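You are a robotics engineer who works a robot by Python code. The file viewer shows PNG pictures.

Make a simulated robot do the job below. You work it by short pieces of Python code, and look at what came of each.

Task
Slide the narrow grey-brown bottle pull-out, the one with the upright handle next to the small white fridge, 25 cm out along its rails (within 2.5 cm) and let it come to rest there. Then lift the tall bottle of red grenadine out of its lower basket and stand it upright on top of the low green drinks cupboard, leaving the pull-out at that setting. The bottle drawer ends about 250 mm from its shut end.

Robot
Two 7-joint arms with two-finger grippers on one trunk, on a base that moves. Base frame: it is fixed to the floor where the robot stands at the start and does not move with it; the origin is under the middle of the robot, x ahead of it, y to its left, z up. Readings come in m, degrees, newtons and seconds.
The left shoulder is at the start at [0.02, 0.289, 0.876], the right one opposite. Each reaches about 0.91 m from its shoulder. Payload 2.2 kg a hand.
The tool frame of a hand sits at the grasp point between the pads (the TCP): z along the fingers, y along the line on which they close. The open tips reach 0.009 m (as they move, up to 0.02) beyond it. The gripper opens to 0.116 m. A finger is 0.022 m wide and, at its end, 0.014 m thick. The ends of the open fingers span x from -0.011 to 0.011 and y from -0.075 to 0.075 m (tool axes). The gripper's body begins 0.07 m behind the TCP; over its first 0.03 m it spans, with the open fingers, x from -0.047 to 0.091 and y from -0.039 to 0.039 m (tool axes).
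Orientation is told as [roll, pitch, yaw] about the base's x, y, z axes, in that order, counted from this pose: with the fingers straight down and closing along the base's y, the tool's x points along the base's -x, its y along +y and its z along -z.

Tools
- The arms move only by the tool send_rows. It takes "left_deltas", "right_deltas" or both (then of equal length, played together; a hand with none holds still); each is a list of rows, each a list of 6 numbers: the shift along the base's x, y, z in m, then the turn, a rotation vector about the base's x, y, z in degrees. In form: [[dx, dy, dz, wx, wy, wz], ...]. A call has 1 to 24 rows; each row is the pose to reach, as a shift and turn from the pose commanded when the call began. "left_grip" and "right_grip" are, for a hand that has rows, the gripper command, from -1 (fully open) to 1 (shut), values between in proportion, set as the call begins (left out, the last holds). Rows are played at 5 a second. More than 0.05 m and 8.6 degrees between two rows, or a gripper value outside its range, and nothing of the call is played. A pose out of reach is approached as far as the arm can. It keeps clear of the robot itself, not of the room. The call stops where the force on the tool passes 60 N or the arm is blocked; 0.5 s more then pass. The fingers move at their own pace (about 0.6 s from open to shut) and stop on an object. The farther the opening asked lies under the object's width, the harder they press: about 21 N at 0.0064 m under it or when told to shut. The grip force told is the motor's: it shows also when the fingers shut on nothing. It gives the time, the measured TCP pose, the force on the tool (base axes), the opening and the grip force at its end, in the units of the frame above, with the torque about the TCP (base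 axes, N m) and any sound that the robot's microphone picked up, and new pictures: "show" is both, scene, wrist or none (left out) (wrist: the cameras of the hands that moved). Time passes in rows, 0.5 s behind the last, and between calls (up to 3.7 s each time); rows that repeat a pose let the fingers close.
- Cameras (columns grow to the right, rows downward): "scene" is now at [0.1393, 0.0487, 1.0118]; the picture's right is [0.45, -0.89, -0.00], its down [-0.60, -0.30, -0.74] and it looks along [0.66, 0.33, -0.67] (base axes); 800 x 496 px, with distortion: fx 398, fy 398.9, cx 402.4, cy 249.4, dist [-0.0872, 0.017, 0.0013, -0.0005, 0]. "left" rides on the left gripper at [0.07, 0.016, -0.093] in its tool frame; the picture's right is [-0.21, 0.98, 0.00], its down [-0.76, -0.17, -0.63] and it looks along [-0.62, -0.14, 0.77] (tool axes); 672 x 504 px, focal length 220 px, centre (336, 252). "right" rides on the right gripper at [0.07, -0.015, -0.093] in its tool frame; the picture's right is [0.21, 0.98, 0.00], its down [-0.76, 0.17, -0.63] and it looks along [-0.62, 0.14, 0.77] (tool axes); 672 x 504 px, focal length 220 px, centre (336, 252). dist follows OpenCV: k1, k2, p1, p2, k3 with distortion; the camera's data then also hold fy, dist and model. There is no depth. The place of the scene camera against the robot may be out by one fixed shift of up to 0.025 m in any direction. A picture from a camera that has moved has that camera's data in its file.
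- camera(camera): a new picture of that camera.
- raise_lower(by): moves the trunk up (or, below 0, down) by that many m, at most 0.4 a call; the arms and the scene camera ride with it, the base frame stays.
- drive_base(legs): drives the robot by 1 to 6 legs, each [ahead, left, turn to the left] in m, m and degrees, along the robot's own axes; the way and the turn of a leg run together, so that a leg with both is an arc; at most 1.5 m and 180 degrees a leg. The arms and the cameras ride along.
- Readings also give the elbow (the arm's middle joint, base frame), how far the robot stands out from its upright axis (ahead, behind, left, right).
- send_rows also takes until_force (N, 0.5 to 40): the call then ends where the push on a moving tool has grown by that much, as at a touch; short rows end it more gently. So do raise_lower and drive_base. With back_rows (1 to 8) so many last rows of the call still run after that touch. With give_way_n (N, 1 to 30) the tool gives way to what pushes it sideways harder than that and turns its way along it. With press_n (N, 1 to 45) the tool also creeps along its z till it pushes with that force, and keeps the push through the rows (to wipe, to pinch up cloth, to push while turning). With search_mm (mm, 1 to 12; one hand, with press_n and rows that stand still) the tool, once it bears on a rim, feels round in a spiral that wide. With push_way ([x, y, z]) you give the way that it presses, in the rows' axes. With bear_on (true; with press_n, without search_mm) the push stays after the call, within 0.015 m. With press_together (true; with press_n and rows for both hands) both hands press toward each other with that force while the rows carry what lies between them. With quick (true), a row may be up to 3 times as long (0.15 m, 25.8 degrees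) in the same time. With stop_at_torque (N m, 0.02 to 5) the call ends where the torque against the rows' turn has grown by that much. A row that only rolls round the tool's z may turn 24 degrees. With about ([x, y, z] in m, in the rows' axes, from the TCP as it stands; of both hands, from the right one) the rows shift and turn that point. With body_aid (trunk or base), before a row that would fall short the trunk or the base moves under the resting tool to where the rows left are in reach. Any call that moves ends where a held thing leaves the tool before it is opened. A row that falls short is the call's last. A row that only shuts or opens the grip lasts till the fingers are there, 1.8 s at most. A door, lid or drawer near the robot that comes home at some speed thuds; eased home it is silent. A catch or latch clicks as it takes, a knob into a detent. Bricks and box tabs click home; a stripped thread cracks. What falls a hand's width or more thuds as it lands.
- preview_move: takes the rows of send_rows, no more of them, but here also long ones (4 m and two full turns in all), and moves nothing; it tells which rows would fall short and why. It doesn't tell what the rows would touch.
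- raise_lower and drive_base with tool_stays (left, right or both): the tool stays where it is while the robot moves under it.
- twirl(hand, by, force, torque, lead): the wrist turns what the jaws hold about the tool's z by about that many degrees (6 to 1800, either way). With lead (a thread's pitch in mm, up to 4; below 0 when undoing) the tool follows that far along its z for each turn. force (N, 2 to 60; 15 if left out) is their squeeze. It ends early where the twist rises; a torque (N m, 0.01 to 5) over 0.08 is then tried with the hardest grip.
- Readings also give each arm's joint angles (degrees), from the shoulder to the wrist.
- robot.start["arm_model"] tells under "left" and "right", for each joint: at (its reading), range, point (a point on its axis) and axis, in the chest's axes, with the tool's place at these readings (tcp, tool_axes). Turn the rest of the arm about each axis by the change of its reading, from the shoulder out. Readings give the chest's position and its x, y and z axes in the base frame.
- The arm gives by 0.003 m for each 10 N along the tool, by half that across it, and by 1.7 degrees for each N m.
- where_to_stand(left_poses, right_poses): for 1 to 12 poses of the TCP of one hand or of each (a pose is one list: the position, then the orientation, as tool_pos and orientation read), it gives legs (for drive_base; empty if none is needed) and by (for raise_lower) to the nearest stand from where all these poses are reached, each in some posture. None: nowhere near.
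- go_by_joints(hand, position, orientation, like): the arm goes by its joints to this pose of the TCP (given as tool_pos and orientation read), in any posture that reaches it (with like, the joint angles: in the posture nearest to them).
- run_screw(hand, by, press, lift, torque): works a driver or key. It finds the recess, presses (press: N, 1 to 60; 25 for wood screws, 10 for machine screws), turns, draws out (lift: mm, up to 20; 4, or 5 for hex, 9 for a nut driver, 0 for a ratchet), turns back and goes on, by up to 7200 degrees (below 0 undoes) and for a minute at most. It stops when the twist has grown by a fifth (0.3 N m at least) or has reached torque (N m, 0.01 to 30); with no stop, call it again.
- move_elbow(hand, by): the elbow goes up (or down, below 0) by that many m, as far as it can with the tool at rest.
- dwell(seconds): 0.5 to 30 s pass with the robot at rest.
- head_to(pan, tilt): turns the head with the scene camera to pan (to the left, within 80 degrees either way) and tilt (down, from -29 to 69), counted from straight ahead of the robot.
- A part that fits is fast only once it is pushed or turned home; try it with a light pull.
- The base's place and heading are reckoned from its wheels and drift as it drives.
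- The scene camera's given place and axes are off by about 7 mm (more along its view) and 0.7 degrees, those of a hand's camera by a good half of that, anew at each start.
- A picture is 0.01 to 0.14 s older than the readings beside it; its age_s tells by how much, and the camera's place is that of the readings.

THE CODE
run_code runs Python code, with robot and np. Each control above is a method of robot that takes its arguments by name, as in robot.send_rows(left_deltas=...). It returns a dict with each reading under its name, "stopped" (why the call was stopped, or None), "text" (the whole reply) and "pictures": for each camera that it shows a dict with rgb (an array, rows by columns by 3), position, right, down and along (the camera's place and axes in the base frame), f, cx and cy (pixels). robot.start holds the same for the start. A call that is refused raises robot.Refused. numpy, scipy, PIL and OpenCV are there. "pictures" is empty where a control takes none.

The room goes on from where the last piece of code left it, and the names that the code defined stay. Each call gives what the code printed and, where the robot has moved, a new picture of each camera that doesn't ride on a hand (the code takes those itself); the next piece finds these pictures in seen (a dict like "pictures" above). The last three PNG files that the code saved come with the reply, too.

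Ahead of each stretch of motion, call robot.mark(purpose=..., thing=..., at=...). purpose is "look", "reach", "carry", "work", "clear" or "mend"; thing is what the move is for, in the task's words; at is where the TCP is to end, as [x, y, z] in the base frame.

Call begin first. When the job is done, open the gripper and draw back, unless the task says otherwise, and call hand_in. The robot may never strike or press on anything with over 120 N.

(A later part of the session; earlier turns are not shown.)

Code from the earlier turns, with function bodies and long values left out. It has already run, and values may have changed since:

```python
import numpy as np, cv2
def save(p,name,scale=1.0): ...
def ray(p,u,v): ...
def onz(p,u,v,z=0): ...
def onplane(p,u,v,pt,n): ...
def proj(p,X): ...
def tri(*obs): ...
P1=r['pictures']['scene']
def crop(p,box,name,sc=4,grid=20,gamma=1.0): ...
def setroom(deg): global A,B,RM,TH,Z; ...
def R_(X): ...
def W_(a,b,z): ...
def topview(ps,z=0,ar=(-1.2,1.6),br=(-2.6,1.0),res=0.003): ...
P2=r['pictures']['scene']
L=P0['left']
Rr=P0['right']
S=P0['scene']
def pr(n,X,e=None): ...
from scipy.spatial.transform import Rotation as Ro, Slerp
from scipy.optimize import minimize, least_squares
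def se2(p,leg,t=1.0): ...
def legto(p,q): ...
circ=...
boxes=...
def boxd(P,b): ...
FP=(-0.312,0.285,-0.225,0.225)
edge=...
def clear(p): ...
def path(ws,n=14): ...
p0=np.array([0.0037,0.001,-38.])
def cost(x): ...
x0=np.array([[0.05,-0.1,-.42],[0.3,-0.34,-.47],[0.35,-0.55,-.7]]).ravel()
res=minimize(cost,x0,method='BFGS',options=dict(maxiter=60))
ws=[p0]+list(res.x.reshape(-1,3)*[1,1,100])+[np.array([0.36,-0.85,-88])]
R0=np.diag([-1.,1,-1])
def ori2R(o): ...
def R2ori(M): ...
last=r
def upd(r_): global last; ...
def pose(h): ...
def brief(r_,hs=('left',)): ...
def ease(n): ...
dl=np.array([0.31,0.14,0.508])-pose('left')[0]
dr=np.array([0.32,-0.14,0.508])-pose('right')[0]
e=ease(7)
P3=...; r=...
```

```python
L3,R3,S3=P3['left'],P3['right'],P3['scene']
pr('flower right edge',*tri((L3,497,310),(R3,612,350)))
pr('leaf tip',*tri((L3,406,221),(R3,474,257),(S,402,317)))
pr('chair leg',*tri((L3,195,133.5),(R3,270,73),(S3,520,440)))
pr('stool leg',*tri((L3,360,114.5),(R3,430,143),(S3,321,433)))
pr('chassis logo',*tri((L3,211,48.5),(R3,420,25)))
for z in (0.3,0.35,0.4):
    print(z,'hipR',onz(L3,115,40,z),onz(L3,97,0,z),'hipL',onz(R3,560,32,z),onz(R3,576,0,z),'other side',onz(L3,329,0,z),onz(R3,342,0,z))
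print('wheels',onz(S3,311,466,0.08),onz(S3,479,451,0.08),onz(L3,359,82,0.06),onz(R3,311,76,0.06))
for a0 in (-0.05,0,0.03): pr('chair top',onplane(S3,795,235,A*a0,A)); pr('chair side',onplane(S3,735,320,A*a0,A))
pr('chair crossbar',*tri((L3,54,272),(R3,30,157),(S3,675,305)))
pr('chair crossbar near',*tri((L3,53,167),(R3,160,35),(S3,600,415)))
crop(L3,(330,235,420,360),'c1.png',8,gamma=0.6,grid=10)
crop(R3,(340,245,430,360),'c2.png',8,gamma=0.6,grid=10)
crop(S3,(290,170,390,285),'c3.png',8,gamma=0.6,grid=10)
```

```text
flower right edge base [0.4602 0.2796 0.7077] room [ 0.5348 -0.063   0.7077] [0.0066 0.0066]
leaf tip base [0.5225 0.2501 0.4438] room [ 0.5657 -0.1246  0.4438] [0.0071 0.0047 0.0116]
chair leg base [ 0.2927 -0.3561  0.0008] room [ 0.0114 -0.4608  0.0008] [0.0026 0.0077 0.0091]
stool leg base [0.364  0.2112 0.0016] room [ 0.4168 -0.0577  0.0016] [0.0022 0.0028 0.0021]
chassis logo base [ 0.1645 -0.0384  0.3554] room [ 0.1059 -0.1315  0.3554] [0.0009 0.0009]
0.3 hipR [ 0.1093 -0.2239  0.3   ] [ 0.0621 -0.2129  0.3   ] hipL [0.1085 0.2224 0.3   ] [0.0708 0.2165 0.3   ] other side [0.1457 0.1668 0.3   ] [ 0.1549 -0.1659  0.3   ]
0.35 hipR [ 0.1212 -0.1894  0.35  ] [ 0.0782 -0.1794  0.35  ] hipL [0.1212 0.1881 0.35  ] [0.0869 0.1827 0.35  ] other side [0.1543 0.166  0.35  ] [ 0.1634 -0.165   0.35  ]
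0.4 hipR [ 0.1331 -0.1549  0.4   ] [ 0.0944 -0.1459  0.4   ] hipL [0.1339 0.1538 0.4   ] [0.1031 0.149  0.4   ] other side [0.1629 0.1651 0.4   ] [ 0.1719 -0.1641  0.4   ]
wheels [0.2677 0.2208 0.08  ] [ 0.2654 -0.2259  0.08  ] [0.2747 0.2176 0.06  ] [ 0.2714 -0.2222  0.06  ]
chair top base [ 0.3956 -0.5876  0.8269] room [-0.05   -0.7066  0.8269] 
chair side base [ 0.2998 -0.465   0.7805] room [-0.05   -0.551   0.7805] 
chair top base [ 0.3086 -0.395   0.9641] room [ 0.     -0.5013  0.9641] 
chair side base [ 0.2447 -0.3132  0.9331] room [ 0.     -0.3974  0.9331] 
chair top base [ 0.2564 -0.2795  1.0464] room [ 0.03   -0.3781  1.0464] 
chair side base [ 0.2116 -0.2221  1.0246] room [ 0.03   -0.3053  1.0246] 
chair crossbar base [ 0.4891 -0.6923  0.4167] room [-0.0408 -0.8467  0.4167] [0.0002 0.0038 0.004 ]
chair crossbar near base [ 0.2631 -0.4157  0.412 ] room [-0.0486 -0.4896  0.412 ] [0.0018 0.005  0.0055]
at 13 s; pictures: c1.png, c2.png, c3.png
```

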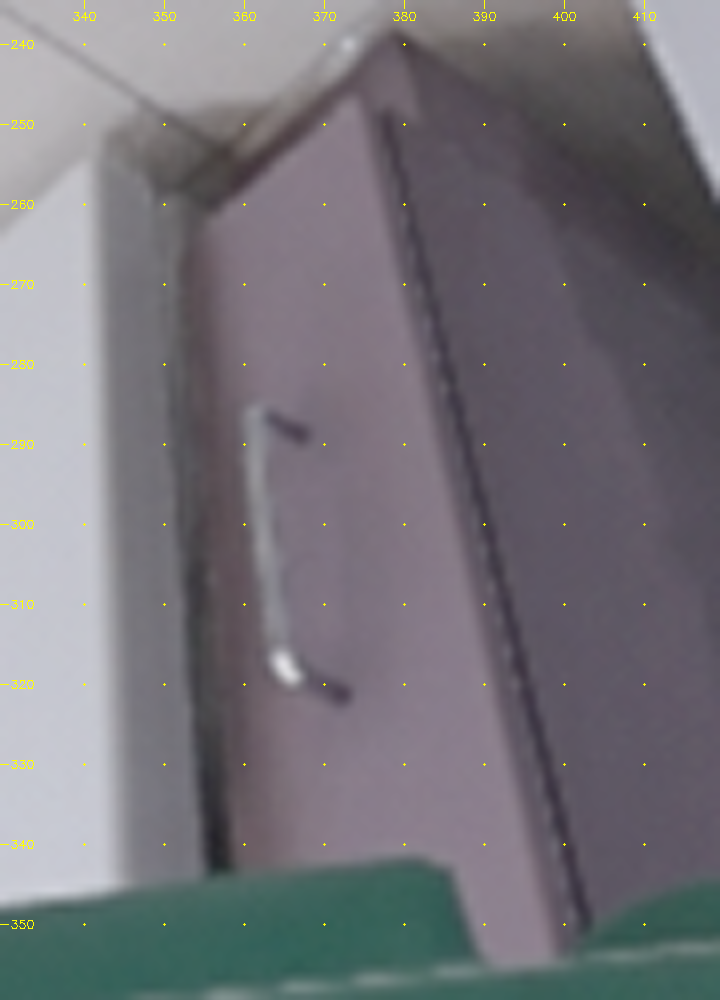

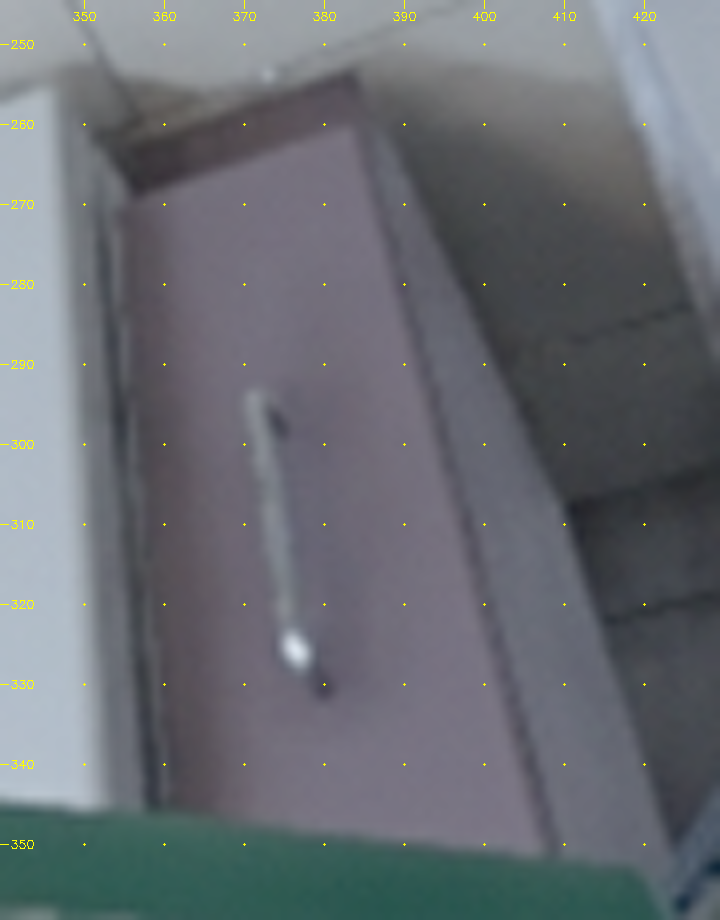

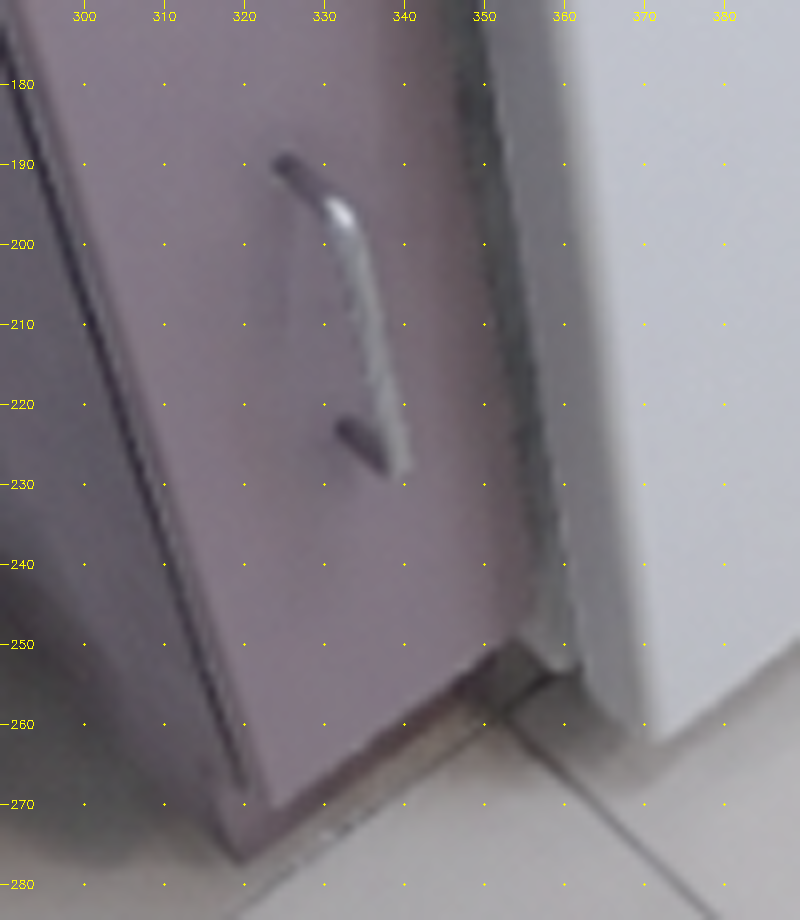

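```python
pr('top foot',*tri((S,517.7,220.5),(P1,242.3,368.5),(S3,325,189.7),(L3,372.3,321.3),(R3,379.8,330.5)))
pr('bot foot',*tri((S,507.5,265.3),(P1,253.3,414.5),(S3,332.5,223),(L3,367.5,289),(R3,374.3,298)))
pr('bot bend',*tri((S,513,271),(P1,261,419.5),(S3,339,228.3),(L3,361.3,286),(R3,371.5,294.3)))
pr('door BL',*tri((S,471.8,316.5),(P1,243,487),(S3,323.7,270.7),(L3,374,246.3),(R3,383.7,260)))
pr('fridge BL',*tri((S,528,334.5),(P1,308,469),(Rr,370.5,271),(S3,372,262.7),(L3,341,253.3),(R3,346.5,255)))
def basep():
    x,y,h=last['robot x, y, heading']; return np.array([*R_([x,y,0])[:2],h-TH])
def tcp_after(h,q):
    p=basep(); t=R_(last[h+'_tool_pos']); d=t[:2]-p[:2]; w=np.radians(q[2]-p[2])
    d=np.array([[np.cos(w),-np.sin(w)],[np.sin(w),np.cos(w)]])@d
    return [float(v) for v in W_(q[0]+d[0],q[1]+d[1],t[2])]
def drive(wps,**kw):
    ps=[basep()]+[np.array(w,float) for w in wps]
    legs=[[float(v) for v in legto(p,q)] for p,q in zip(ps[:-1],ps[1:])]
    print('legs',np.round(legs,3).tolist())
    return upd(robot.drive_base(legs=legs,**kw))
def cams(tag,cs=('left','right'),sc=2):
    o={}
    for c in cs:
        o[c]=robot.camera(camera=c)['pictures'][c]; save(o[c],c+tag+'.png',sc)
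    return o
robot.mark(purpose='reach',thing='bottle pull-out (drive to its fridge side)',at=tcp_after('left',ws[2]))
r=drive([[-0.022,-0.034,-41.5],[0.253,-0.2846,-44.1]]); brief(r,('left','right')); print(basep())
P4=cams('4'); P4['scene']=r['pictures']['scene']
```

```text
top foot base [0.9045 0.1389 0.4328] room [ 0.7983 -0.4474  0.4328] [0.0104 0.0024 0.0042 0.009  0.009 ]
bot foot base [0.8978 0.1374 0.2949] room [ 0.792  -0.4444  0.2949] [0.0096 0.0031 0.0035 0.0079 0.0079]
bot bend base [0.872  0.1173 0.3013] room [ 0.7593 -0.4445  0.3013] [0.0126 0.0031 0.0027 0.0101 0.0078]
door BL base [0.8463 0.1923 0.1108] room [ 0.7853 -0.3695  0.1108] [0.0105 0.0022 0.0038 0.0093 0.0069]
fridge BL base [0.9007 0.035  0.0524] room [ 0.7313 -0.527   0.0524] [0.0134 0.0047 0.006  0.0059 0.0094 0.0073]
legs [[0.003, -0.043, -3.5], [0.372, 0.003, -2.6]]
t 16.2 stopped None base [0.3756, -0.0731, -5.6] trunk [-0.269, 0.221] out [0.425, 0.312, 0.352, 0.354]
left tcp room [ 0.5708 -0.3981  0.7608] ori [0.0, 0.1, -5.5] F room [-1.0614 -0.0591  0.2   ] M [0.01, 0.0, -0.03] open 0.1145 0.0 q [121.9, -6.3, 24.4, 129.0, 72.3, 18.2, -52.9] elbow [ 0.6584 -0.348   1.2918]
right tcp room [ 0.3838 -0.6074  0.7585] ori [-0.1, 0.1, -5.5] F room [ 0.1847  0.2364 -0.2   ] M [0.02, -0.02, 0.01] open 0.1144 0.1 q [118.8, -0.3, 27.7, 127.5, -102.9, -24.6, 118.5] elbow [ 0.317  -0.7259  1.2769]
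[  0.251   -0.2888 -43.6   ]
at 16 s; pictures: scene, left4.png, right4.png
```

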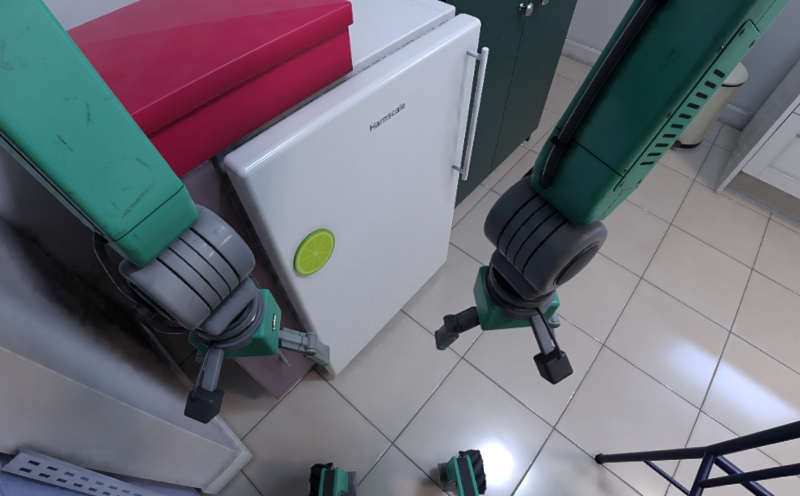

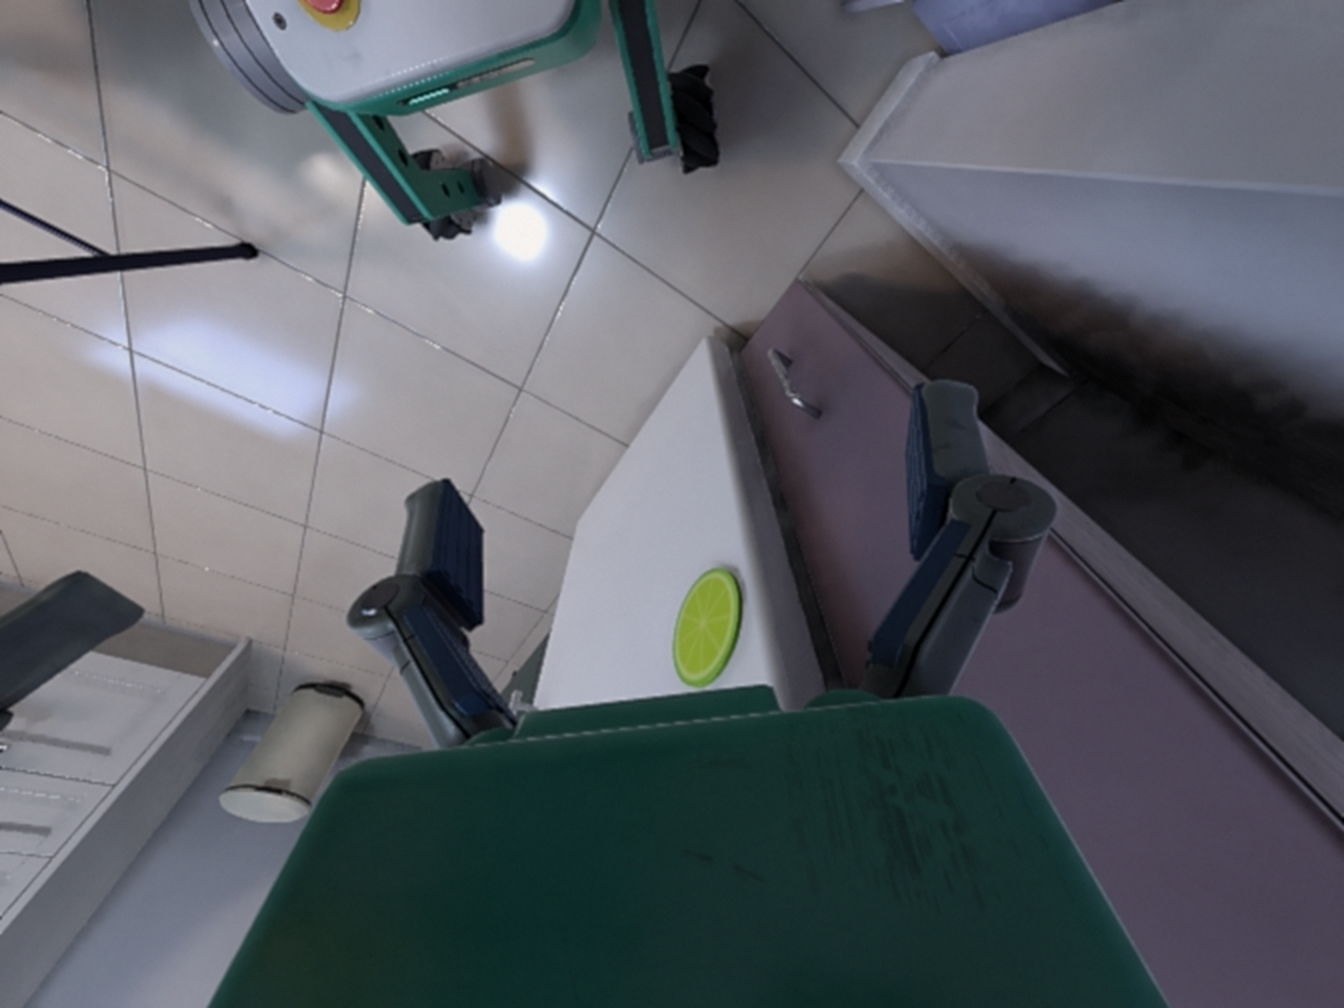

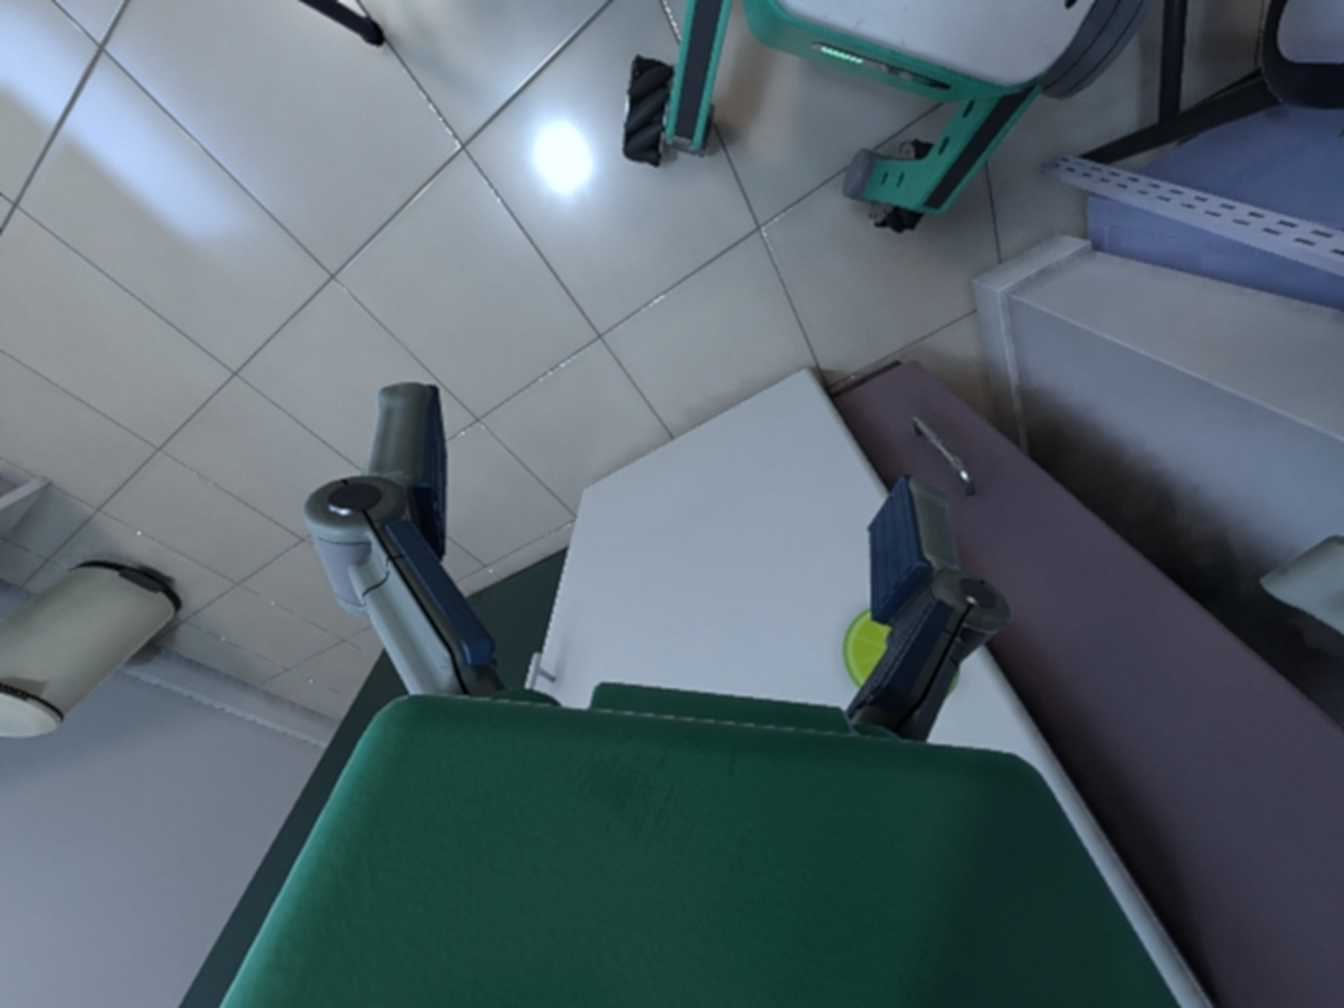

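```python
L4,R4,S4=P4['left'],P4['right'],P4['scene']
print('chair2 before',R_(onz(L3,166,212.5,.005)),R_(onz(R3,178,137,.005)),R_(onz(S3,593,348,.005)))
print('chair2 now',R_(onz(L4,125,125.5,.005)),R_(onz(R4,188,18,.005)),R_(onz(S4,599,459,.005)))
print('tile before',R_(onz(L3,302,218)),R_(onz(R3,327,207.5)),R_(onz(S3,416,319.5)))
print('tile now',R_(onz(L4,297,116)),R_(onz(R4,300,168.5)),R_(onz(S4,392.5,443.5)))
print('rail',R_(onz(R3,431,200)),R_(onz(R4,523,83)))
pr('top foot',*tri((L4,408,206.5),(R4,485,245))); pr('fridge BL',*tri((L4,353,168),(R4,404,184),(S4,336,376)))
pr('fridge handle bot',*tri((P1,428,257),(S4,464,179),(R4,268,327))); pr('fridge handle top',*tri((P1,431,141),(S4,485,48)))
AM=robot.start['arm_model']
def fk(h,q):
    m=AM[h];M=np.eye(3);t=np.zeros(3);pts=[];axs=[]
    for i in range(7):
        p=np.array(m['point'][i]);ax=np.array(m['axis'][i]);ax=ax/np.linalg.norm(ax)
        pts.append(M@p+t);axs.append(M@ax)
        Ri=Ro.from_rotvec(ax*np.radians(q[i]-m['at'][i])).as_matrix()
        t=M@(p-Ri@p)+t;M=M@Ri
    return M@np.array(m['tcp'])+t,M@np.array(m['tool_axes']).T,np.array(pts),np.array(axs)
C=np.array(last['chest axes']).T;c0=np.array(last['chest position'])
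for h in ('left','right'):
    t,M,pts,_=fk(h,last[h+'_joint angles']); print(C@t+c0,last[h+'_tool_pos'],R2ori(C@M),C@pts[3]+c0,last[h+'_elbow'])
def ik(h,q,p,M,it=30):
    q=np.array(q,float);rg=np.array(AM[h]['range'])
    for _ in range(it):
        t,Mq,pts,axs=fk(h,q)
        e=np.r_[p-t,Ro.from_matrix(M@Mq.T).as_rotvec()*0.3]
        if np.linalg.norm(e)<1e-4:break
        J=np.r_[np.cross(axs,t-pts).T,axs.T*0.3]
        for k in range(3):
            dq=np.degrees(J.T@np.linalg.solve(J@J.T+1e-4*np.eye(6),e))
            bad=((q+dq<rg[:,0])|(q+dq>rg[:,1]))&(np.abs(dq)>1e-9)
            if not bad.any():break
            J[:,bad]=0
        dq*=min(1,10/max(1e-9,np.abs(dq).max()))
        q=np.clip(q+dq,rg[:,0],rg[:,1])
    return q,np.linalg.norm(e)
# does least-change IK mimic the controller?
for h,d in (('left',dl),('right',dr)):
    q=np.array(AM[h]['at']);t,M,_,_=fk(h,q)
    for s_ in np.linspace(0,1,15): q,e_=ik(h,q,t+d*s_,M)
    print(q,last[h+'_joint angles'])
```

```text
chair2 before [ 0.0186 -0.8541  0.005 ] [ 0.02  -0.846  0.005] [ 0.0094 -0.8636  0.005 ]
chair2 now [ 0.0206 -0.8544  0.005 ] [ 0.0228 -0.8482  0.005 ] [ 0.005  -0.8544  0.005 ]
tile before [ 0.4889 -0.5047  0.    ] [ 0.488  -0.5039  0.    ] [ 0.4863 -0.5129  0.    ]
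tile now [ 0.4886 -0.5035  0.    ] [ 0.4941 -0.8329  0.    ] [ 0.4824 -0.5026  0.    ]
rail [ 0.6452 -0.0958  0.    ] [ 0.6394 -0.0902  0.    ]
top foot base [0.8778 0.1383 0.4376] room [ 0.7768 -0.4314  0.4376] [0.002 0.002]
fridge BL base [0.8943 0.0376 0.0601] room [ 0.7279 -0.521   0.0601] [0.0023 0.0029 0.0025]
fridge handle bot base [ 1.1862 -0.3803  0.5078] room [ 0.7006 -1.03    0.5078] [0.0066 0.0035 0.0091]
fridge handle top base [ 1.1905 -0.3824  0.857 ] room [ 0.7027 -1.0343  0.857 ] [0.003 0.003]
[0.6921 0.0379 0.7626] [0.6949, 0.0377, 0.7608] [-0.0271 -0.1329 -5.4244] [0.7339 0.1291 1.2924] [0.7331, 0.1311, 1.2918]
[ 0.6741 -0.2427  0.7609] [0.6764, -0.2424, 0.7585] [ 0.0143 -0.1951 -5.4426] [ 0.6966 -0.3775  1.2771] [0.6967, -0.3769, 1.2769]
[127.0414 -20.0247  17.1479 128.8661  26.6838   5.0785  -0.5675] [121.9, -6.3, 24.4, 129.0, 72.3, 18.2, -52.9]
[127.9748 -22.8399  15.2355 127.5537 -21.6065   3.3967  48.7792] [118.8, -0.3, 27.7, 127.5, -102.9, -24.6, 118.5]
at 16 s; pictures: none, as the robot has not moved
```

```python
circ['chair2']=(0.019,-0.852,0.016); circ['chair1']=(0.013,-0.46,0.016)
boxes['fridge']=(0.726,1.4,-1.075,-0.52)
def clear2(p):
    o=clear(p)
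    c,s_=np.cos(np.radians(p[2])),np.sin(np.radians(p[2]));M=np.array([[c,-s_],[s_,c]])
    Hh=np.array([[0.32,0.232],[0.36,0.19],[0.36,0.09],[0.37,-0.09],[0.37,-0.19],[0.33,-0.05],[0.33,-0.235]])@M.T+p[:2]
    o['hand_fr']=boxd(Hh,boxes['fridge']).min(); o['hand_h']=np.hypot(*(Hh-[0.70,-1.03]).T).min()-0.01
    return o
pc=basep(); pf=np.array([0.29,-1.14,12.])
def cost(x):
    ws=[pc]+list(x.reshape(-1,3)*[1,1,100])+[pf]
    c=0
    for p,q in zip(ws[:-1],ws[1:]):
        d=np.array([list(clear2(p_).values()) for p_ in path([p,q],12)])
        c+=np.log(np.exp(-d/0.008).sum()+np.exp(-0.055/0.008))*0.008
    ln=sum(np.sum((np.array(legto(np.array(p),q))*[1,1,0.006])**2) for p,q in zip(ws[:-1],ws[1:]))
    return c+0.05*ln
x0=np.array([[0.37,-0.62,-.76],[0.35,-1.0,-.75],[0.28,-1.24,-.45]]).ravel()
res=minimize(cost,x0,method='BFGS',options=dict(maxiter=60))
ws=[pc]+list(res.x.reshape(-1,3)*[1,1,100])+[pf]
print(np.array(ws))
for p,q in zip(ws[:-1],ws[1:]):
    cs=[clear2(x) for x in path([p,q],25)]
    print(np.round(legto(p,q),3),{k:round(float(min(c[k] for c in cs)),3) for k in cs[0] if min(c[k] for c in cs)<0.13})
```

```text
[[  0.251   -0.2888 -43.6   ]
 [  0.3447  -0.7295 -89.9483]
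 [  0.4189  -1.1713 -77.5265]
 [  0.1829  -1.343  -16.5701]
 [  0.29    -1.14    12.    ]]
[  0.454  -0.09  -46.348] {'stool1': 0.031, 'seat': 0.082, 'chair1': 0.041, 'chair2': 0.085, 'fridge': 0.062, 'pull': 0.126, 'handle': 0.091, 'hand_fr': 0.04, 'hand_h': 0.092}
[ 0.448  0.026 12.422] {'chair1': 0.087, 'chair2': 0.085, 'fridge': 0.097, 'hand_h': 0.114}
[-0.037 -0.304 60.956] {'chair2': 0.074, 'fridge': 0.097}
[ 0.1    0.209 28.57 ] {'chair2': 0.097, 'hand_fr': 0.094, 'hand_h': 0.065}
at 16 s; pictures: none, as the robot has not moved
```

```python
wp=[[0.363,-0.62,-76.5],[0.385,-1.12,-79],[0.23,-1.30,-25],[0.29,-1.14,12]]
ws=[pc]+[np.array(w,float) for w in wp]; mn=1
for p,q in zip(ws[:-1],ws[1:]):
    cs=[clear2(x) for x in path([p,q],30)]
    mn=min(mn,min(min(c.values()) for c in cs))
    print(np.round(legto(p,q),3),{k:round(float(min(c[k] for c in cs)),3) for k in cs[0] if min(c[k] for c in cs)<0.13})
if mn>0.029:
    robot.mark(purpose='reach',thing='bottle pull-out (drive to its fridge side)',at=tcp_after('left',wp[-1]))
    r=drive(wp); brief(r,('left','right')); print(basep())
    if r['stopped'] is None:
        r=upd(robot.head_to(pan=30,tilt=45))
    P5=cams('5'); P5['scene']=r['pictures']['scene']
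```

```text
[  0.348  -0.069 -32.9  ] {'stool1': 0.035, 'seat': 0.086, 'chair1': 0.04, 'fridge': 0.056, 'pull': 0.122, 'handle': 0.089, 'hand_fr': 0.034, 'hand_h': 0.115}
[ 0.493 -0.085 -2.5  ] {'chair1': 0.05, 'chair2': 0.07, 'fridge': 0.07, 'hand_fr': 0.056, 'hand_h': 0.022}
[ 0.048 -0.242 54.   ] {'chair2': 0.042, 'fridge': 0.123}
[ 0.042  0.169 37.   ] {'chair2': 0.095, 'hand_fr': 0.074, 'hand_h': 0.043}
at 16 s; pictures: none, as the robot has not moved
```

```python
wp=[[0.346,-0.73,-89.5],[0.39,-1.15,-80],[0.21,-1.33,-15],[0.29,-1.14,12]]
ws=[pc]+[np.array(w,float) for w in wp]; mn=1
for p,q in zip(ws[:-1],ws[1:]):
    cs=[clear2(x) for x in path([p,q],30)]
    mn=min(mn,min(min(c.values()) for c in cs))
    print(np.round(legto(p,q),3),{k:round(float(min(c[k] for c in cs)),3) for k in cs[0] if min(c[k] for c in cs)<0.13})
if mn>0.029:
    robot.mark(purpose='reach',thing='bottle pull-out (drive to its fridge side)',at=tcp_after('left',wp[-1]))
    r=drive(wp); brief(r,('left','right')); print(basep())
    if r['stopped'] is None:
        r=upd(robot.head_to(pan=30,tilt=45))
    P5=cams('5'); P5['scene']=r['pictures']['scene']
```

```text
[  0.455  -0.091 -45.9  ] {'stool1': 0.032, 'seat': 0.083, 'chair1': 0.041, 'chair2': 0.087, 'fridge': 0.062, 'pull': 0.125, 'handle': 0.091, 'hand_fr': 0.039, 'hand_h': 0.09}
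[0.423 0.005 9.5  ] {'chair1': 0.086, 'chair2': 0.077, 'fridge': 0.119, 'hand_h': 0.111}
[ 0.012 -0.268 65.   ] {'chair2': 0.065, 'fridge': 0.119}
[ 0.076  0.194 27.   ] {'chair2': 0.097, 'hand_fr': 0.094, 'hand_h': 0.062}
legs [[0.455, -0.091, -45.9], [0.423, 0.005, 9.5], [0.012, -0.268, 65.0], [0.076, 0.194, 27.0]]
t 25.9 stopped None base [0.9207, -0.6969, 47.7] trunk [-0.269, 0.221] out [0.426, 0.301, 0.352, 0.353]
left tcp room [ 0.5787 -0.925   0.7594] ori [-0.1, 0.1, 47.6] F room [ 0.8323 -0.3965 -0.2   ] M [0.03, -0.02, 0.02] open 0.1145 0.1 q [121.9, -6.3, 24.3, 128.9, 72.3, 18.1, -53.0] elbow [ 0.5897 -0.8277  1.2924]
right tcp room [ 0.6351 -1.2001  0.758 ] ori [0.0, 0.1, 47.5] F room [1.2633 0.1551 0.    ] M [0.0, -0.02, 0.0] open 0.1144 0.0 q [118.8, -0.3, 27.6, 127.4, -102.8, -24.5, 118.4] elbow [ 0.692  -1.3241  1.275 ]
[ 0.2965 -1.116   9.7   ]
at 27 s; pictures: scene, left5.png, right5.png
```

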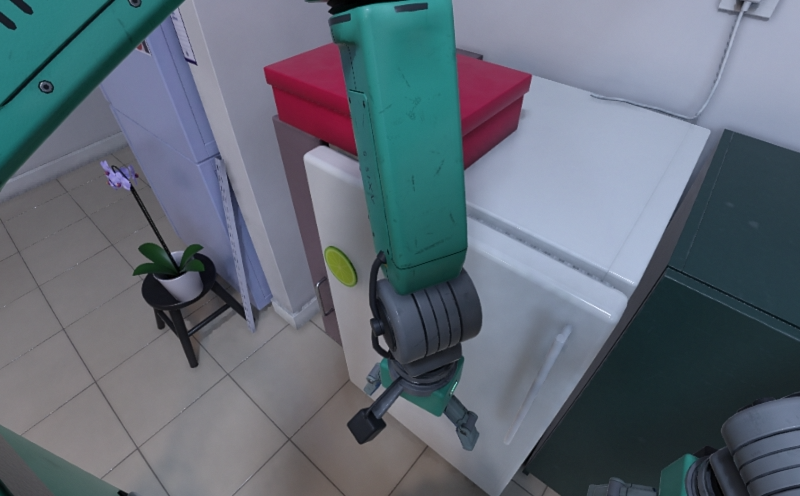

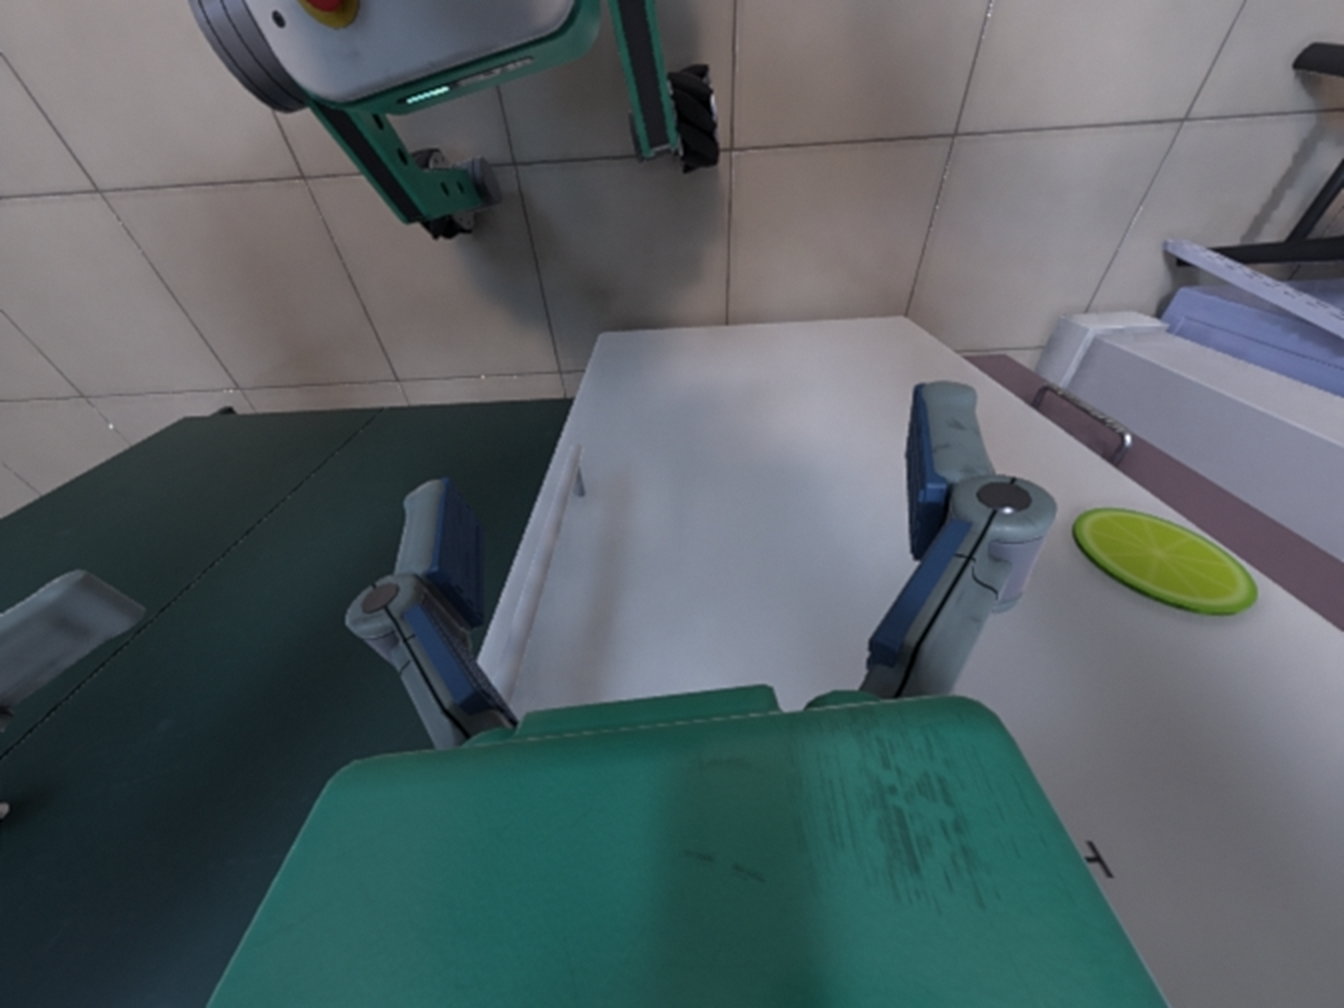

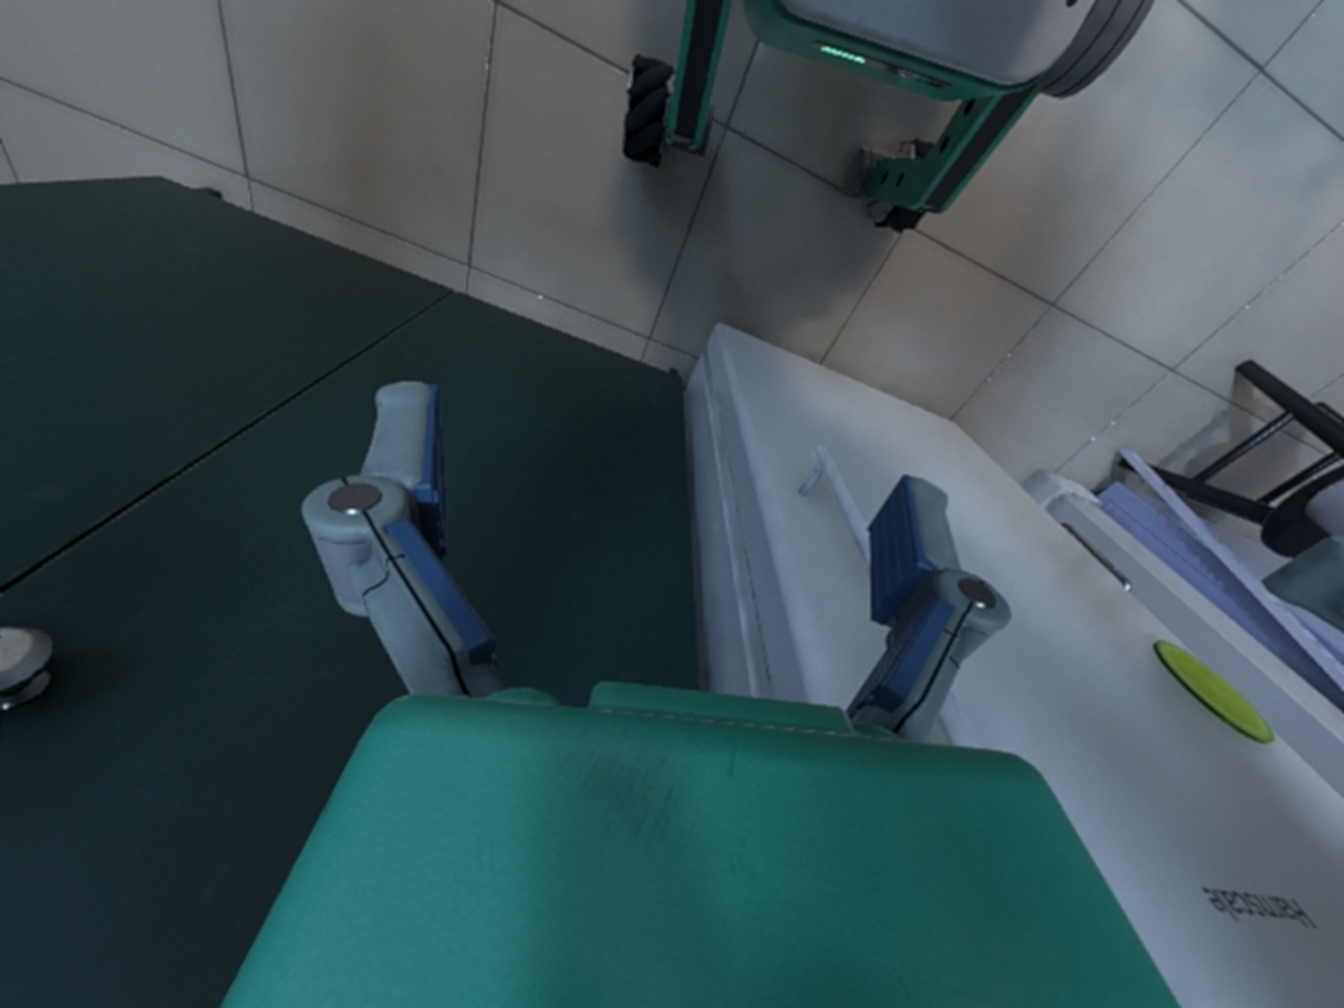

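```python
L5,R5,S5=P5['left'],P5['right'],P5['scene']
for n,p,pts in (('L',L5,[(49,95),(151,89),(257,82),(365.5,74.5),(478,67),(592.5,59.5)]),('R',R5,[(248.5,0.5),(362.5,62.5),(526.5,152.5),(587,185.5)]),('S',S5,[(228,374),(289,438)])):
    X=np.array([R_(onz(p,u,v)) for u,v in pts]); print(n,X[:,:2].round(3).tolist(),'angle',np.degrees(-np.polyfit(X[:,1],X[:,0],1)[0]))
for n,p,pts in (('L',L5,[(305,166.5),(448,158.5)]),('R',R5,[(363,162.5),(473,209)])):
    X=np.array([R_(onz(p,u,v,0.058)) for u,v in pts]); print('fridge',n,X[:,:2].round(3).tolist(),'angle',np.degrees(-np.polyfit(X[:,1],X[:,0],1)[0]))
print('stool leg',R_(onz(S5,194,366)),R_(onz(R5,619,184)),R_(onz(L5,648,32)))
pr('handle top bend',*tri((L5,564,218),(R5,564,293),(S5,316.5,284)))
pr('handle bot bend',*tri((L5,523,194),(R5,531.5,262),(S5,325,314)))
pr('fridge handle bot',*tri((L5,289,224),(R5,410,223),(S5,507,444)))
for z in (0.886,):
    for n,(u,v) in dict(gFL=(669,266),gBL=(725,130),gF=(799,328),frFR=(626,301),boxFL=(264,68)).items(): pr(n,onz(S5,u,v,z))
crop(L5,(490,160,610,260),'c1.png',8,gamma=0.8,grid=10)
```

```text
L [[0.518, -1.829], [0.519, -1.498], [0.518, -1.164], [0.517, -0.832], [0.516, -0.499], [0.516, -0.171]] angle 0.08989910765965543
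R [[0.519, -1.492], [0.517, -1.165], [0.516, -0.499], [0.515, -0.165]] angle 0.14343920991270848
S [[0.531, -0.164], [0.531, -0.495]] angle -0.15573687699113342
fridge L [[0.76, -1.043], [0.758, -0.545]] angle 0.2549616275457158
fridge R [[0.758, -1.049], [0.755, -0.559]] angle 0.41070064054200955
stool leg [ 0.4682 -0.0436  0.    ] [ 0.4633 -0.053   0.    ] [ 0.4643 -0.0577  0.    ]
handle top bend base [0.8837 0.1495 0.4309] room [ 0.7884 -0.4262  0.4309] [0.0068 0.0083 0.014 ]
handle bot bend base [0.888  0.1432 0.3019] room [ 0.7879 -0.4339  0.3019] [0.0046 0.0094 0.0138]
fridge handle bot base [ 1.2001 -0.3612  0.5045] room [ 0.7233 -1.0234  0.5045] [0.005  0.0074 0.0112]
gFL base [ 1.3866 -0.3079  0.886 ] room [ 0.9031 -1.0963  0.886 ] 
gBL base [ 1.7753 -0.0076  0.886 ] room [ 1.3943 -1.099   0.886 ] 
gF base [ 1.4807 -0.4307  0.886 ] room [ 0.9017 -1.251   0.886 ] 
frFR base [ 1.2941 -0.345   0.886 ] room [ 0.8073 -1.0686  0.886 ] 
boxFL base [0.8483 0.5109 0.886 ] room [ 0.983  -0.1196  0.886 ]
at 27 s; pictures: c1.png
```

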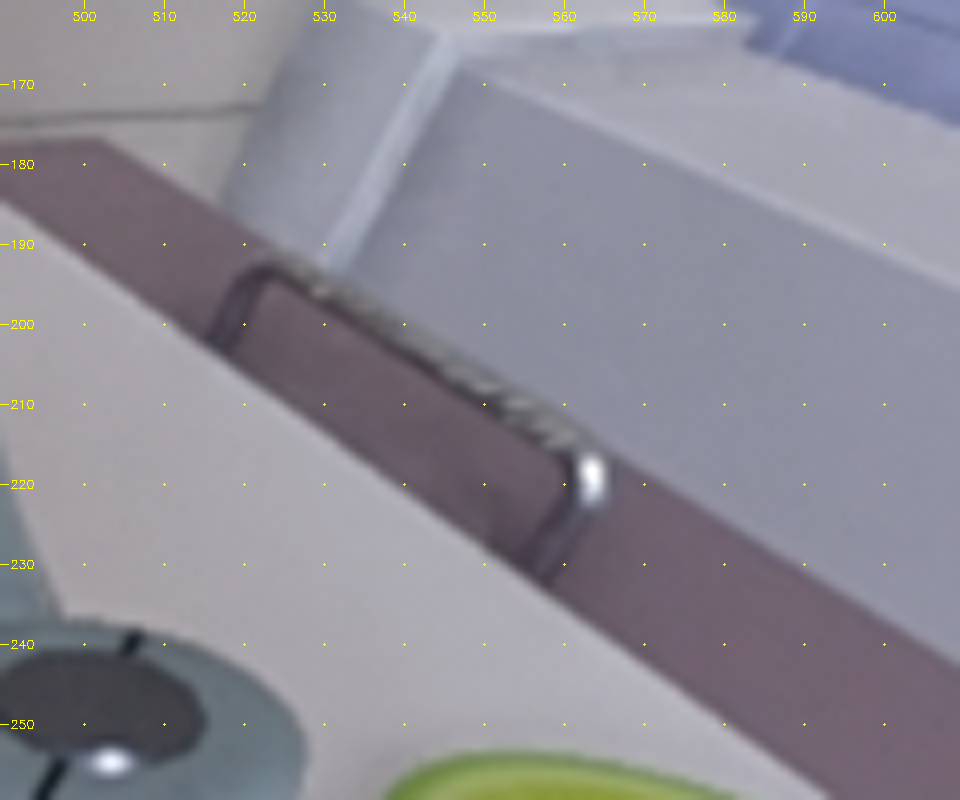

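```python
setroom(38.1)
for u,v in ((524,193),(543,205),(562,216.5),(517,203),(556,231)): print(R_(onplane(L5,u,v,B*-0.433,B)))
def Rt(yaw,down,roll=0):
    y_,d_=np.radians(yaw),np.radians(down)
    z=np.array([np.cos(y_)*np.cos(d_),np.sin(y_)*np.cos(d_),-np.sin(d_)]);y=np.array([-np.sin(y_),np.cos(y_),0]);x=np.cross(y,z)
    return RM.T@np.stack([x,y,z],1)@Ro.from_euler('z',roll,degrees=True).as_matrix()
from scipy.interpolate import CubicSpline
def mkrows(h,way,step=0.04,astep=7.0,nmin=3,start=None):
    # way: list of (room pos, R); smooth path through them
    p0_,M0=pose(h) if start is None else start
    Ps=[p0_]+[W_(*w[0]) for w in way];Ms=[M0]+[w[1] for w in way]
    Rs=Ro.from_matrix(np.array(Ms))
    seg=[max(np.linalg.norm(Ps[i+1]-Ps[i])/step,np.degrees((Rs[i+1]*Rs[i].inv()).magnitude())/astep,1e-3) for i in range(len(way))]
    s_=np.r_[0,np.cumsum(seg)];cs=CubicSpline(s_,np.array(Ps),bc_type='natural');sl=Slerp(s_,Rs)
    n=max(nmin,int(np.ceil(s_[-1]+2)))
    v=np.minimum(np.minimum(np.arange(1,n+1),np.arange(n,0,-1))/3.,1);t=np.minimum(np.cumsum(v)/v.sum()*s_[-1],s_[-1])
    return [[float(x) for x in np.r_[cs(ti)-p0_,np.degrees((sl(ti)*Rs[0].inv()).as_rotvec())]] for ti in t]
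def simrows(h,rows,every=3):
    C=np.array(last['chest axes']).T;c0=np.array(last['chest position']);p0_,M0=pose(h);q=np.array(last[h+'_joint angles'])
    for i,rw in enumerate(rows):
        p=p0_+rw[:3];M=Ro.from_rotvec(np.radians(rw[3:])).as_matrix()@M0
        q,e_=ik(h,q,C.T@(p-c0),C.T@M);_,_,pts,_=fk(h,q)
        if i%every==every-1 or i==len(rows)-1: print(i,R_(p).round(3),'q',q.round(0),'elbow',R_(C@pts[3]+c0).round(3),'wrist',R_(C@pts[5]+c0).round(3),round(e_,4))
robot.mark(purpose='reach',thing='upright handle of the bottle pull-out',at=[float(v) for v in W_(0.782,-0.433,0.365)])
r=upd(robot.raise_lower(by=-0.25)); brief(r,('left','right'))
way=[((0.60,-0.62,0.46),Rt(10,52)),((0.70,-0.447,0.412),Rt(10,30))]
rows=mkrows('left',way); print(len(rows)); simrows('left',rows); print(robot.preview_move(left_deltas=rows)['text'])
rows2=mkrows('left',way+[((0.782,-0.433,0.365),Rt(10,30)),((0.53,-0.433,0.365),Rt(10,30))]); simrows('left',rows2)
```

```text
[ 0.7817 -0.433   0.2972]
[ 0.7815 -0.433   0.3666]
[ 0.7804 -0.433   0.4237]
[ 0.8138 -0.433   0.2914]
[ 0.8138 -0.433   0.4314]
t 30.9 stopped None base [0.9165, -0.6957, 47.7] trunk [-0.019, 0.471] out [0.425, 0.301, 0.352, 0.354]
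left tcp room [ 0.5779 -0.9265  0.5112] ori [-0.1, 0.1, 47.6] F room [ 0.3657 -0.668  -1.    ] M [-0.02, 0.01, 0.02] open 0.1145 0.1 q [121.9, -6.5, 24.2, 128.9, 72.3, 18.0, -53.0] elbow [ 0.5944 -0.8298  1.044 ]
right tcp room [ 0.6315 -1.2031  0.5081] ori [0.0, 0.1, 47.5] F room [ 1.5614  0.0465 -0.5   ] M [0.0, -0.05, 0.0] open 0.1144 0.2 q [118.7, -0.4, 27.6, 127.3, -102.8, -24.4, 118.3] elbow [ 0.6853 -1.3273  1.0263]
15
2 [ 0.574 -0.845  0.5  ] q [116.  13.  20. 135.  42.  36. -42.] elbow [ 0.585 -0.706  1.006] wrist [ 0.54  -0.851  0.704] 0.0
5 [ 0.577 -0.726  0.481] q [113.  36.   8. 136.  10.  48. -42.] elbow [ 0.515 -0.577  0.965] wrist [ 0.493 -0.74   0.67 ] 0.0
8 [ 0.602 -0.614  0.459] q [112.  55.   2. 124. -16.  46. -42.] elbow [ 0.423 -0.504  0.926] wrist [ 0.474 -0.637  0.621] 0.0
11 [ 0.656 -0.512  0.432] q [ 98.  64.  15. 103. -40.  39. -29.] elbow [ 0.378 -0.482  0.872] wrist [ 0.496 -0.54   0.561] 0.0
14 [ 0.7   -0.447  0.412] q [ 83.  61.  26.  83. -56.  41. -10.] elbow [ 0.396 -0.492  0.828] wrist [ 0.523 -0.478  0.516] 0.0
every row is in reach
2 [ 0.579 -0.851  0.497] q [115.  12.  21. 134.  43.  35. -42.] elbow [ 0.588 -0.714  1.004] wrist [ 0.545 -0.857  0.702] 0.0
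5 [ 0.584 -0.737  0.477] q [112.  33.  10. 135.  12.  48. -41.] elbow [ 0.527 -0.589  0.962] wrist [ 0.501 -0.751  0.667] 0.0
8 [ 0.601 -0.617  0.46 ] q [112.  54.   2. 125. -16.  46. -41.] elbow [ 0.427 -0.506  0.929] wrist [ 0.474 -0.639  0.622] 0.0
11 [ 0.64  -0.501  0.44 ] q [103.  68.  11. 104. -42.  37. -30.] elbow [ 0.357 -0.476  0.88 ] wrist [ 0.481 -0.528  0.571] 0.0
14 [ 0.733 -0.438  0.395] q [ 79.  55.  29.  74. -57.  39.  -3.] elbow [ 0.425 -0.508  0.808] wrist [ 0.556 -0.469  0.499] 0.0001
17 [ 0.781 -0.432  0.35 ] q [ 67.  44.  32.  53. -61.  36.  11.] elbow [ 0.464 -0.551  0.747] wrist [ 0.604 -0.463  0.453] 0.0
20 [ 0.659 -0.432  0.351] q [ 70.  58.  29.  73. -61.  47.  -0.] elbow [ 0.4   -0.504  0.78 ] wrist [ 0.482 -0.463  0.455] 0.0001
23 [ 0.53  -0.433  0.365] q [ 70.  70.  23.  86. -69.  57.  -4.] elbow [ 0.325 -0.477  0.805] wrist [ 0.353 -0.464  0.469] 0.0
at 31 s; pictures: scene
```

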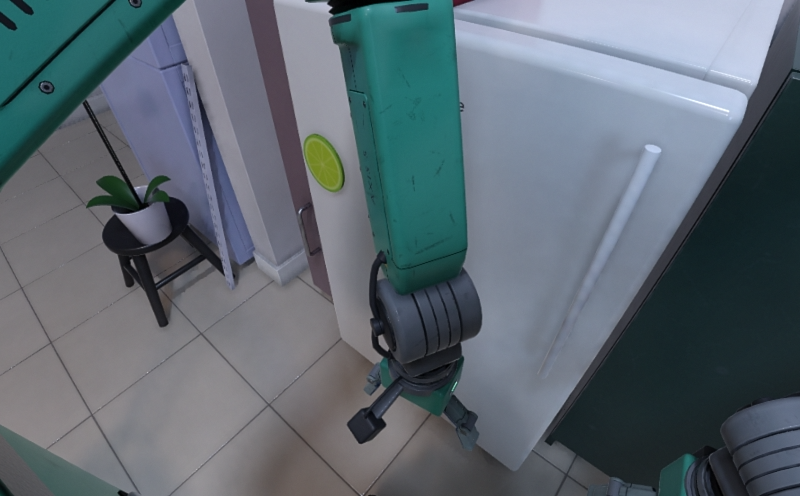

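```python
S6=seen['scene']
r=upd(robot.send_rows(left_deltas=rows,left_grip=0.1)); brief(r)
P7=cams('7',('left',)); P7['scene']=robot.camera(camera='scene')['pictures']['scene']
```

```text
t 34.4 stopped None base [0.9164, -0.6957, 47.7] trunk [-0.019, 0.471] out [0.535, 0.303, 0.68, 0.351]
left tcp room [ 0.6998 -0.4458  0.4107] ori [0.3, -60.0, 47.8] F room [-0.4337  1.2296 -0.7   ] M [0.0, 0.0, -0.01] open 0.051 0.2 q [85.5, 60.7, 23.3, 84.1, -55.9, 41.9, -9.4] elbow [ 0.3993 -0.491   0.8324]
   left joints allow a turn about the tool's z of : [300.0, -200.0]
at 34 s; pictures: scene, left7.png
```

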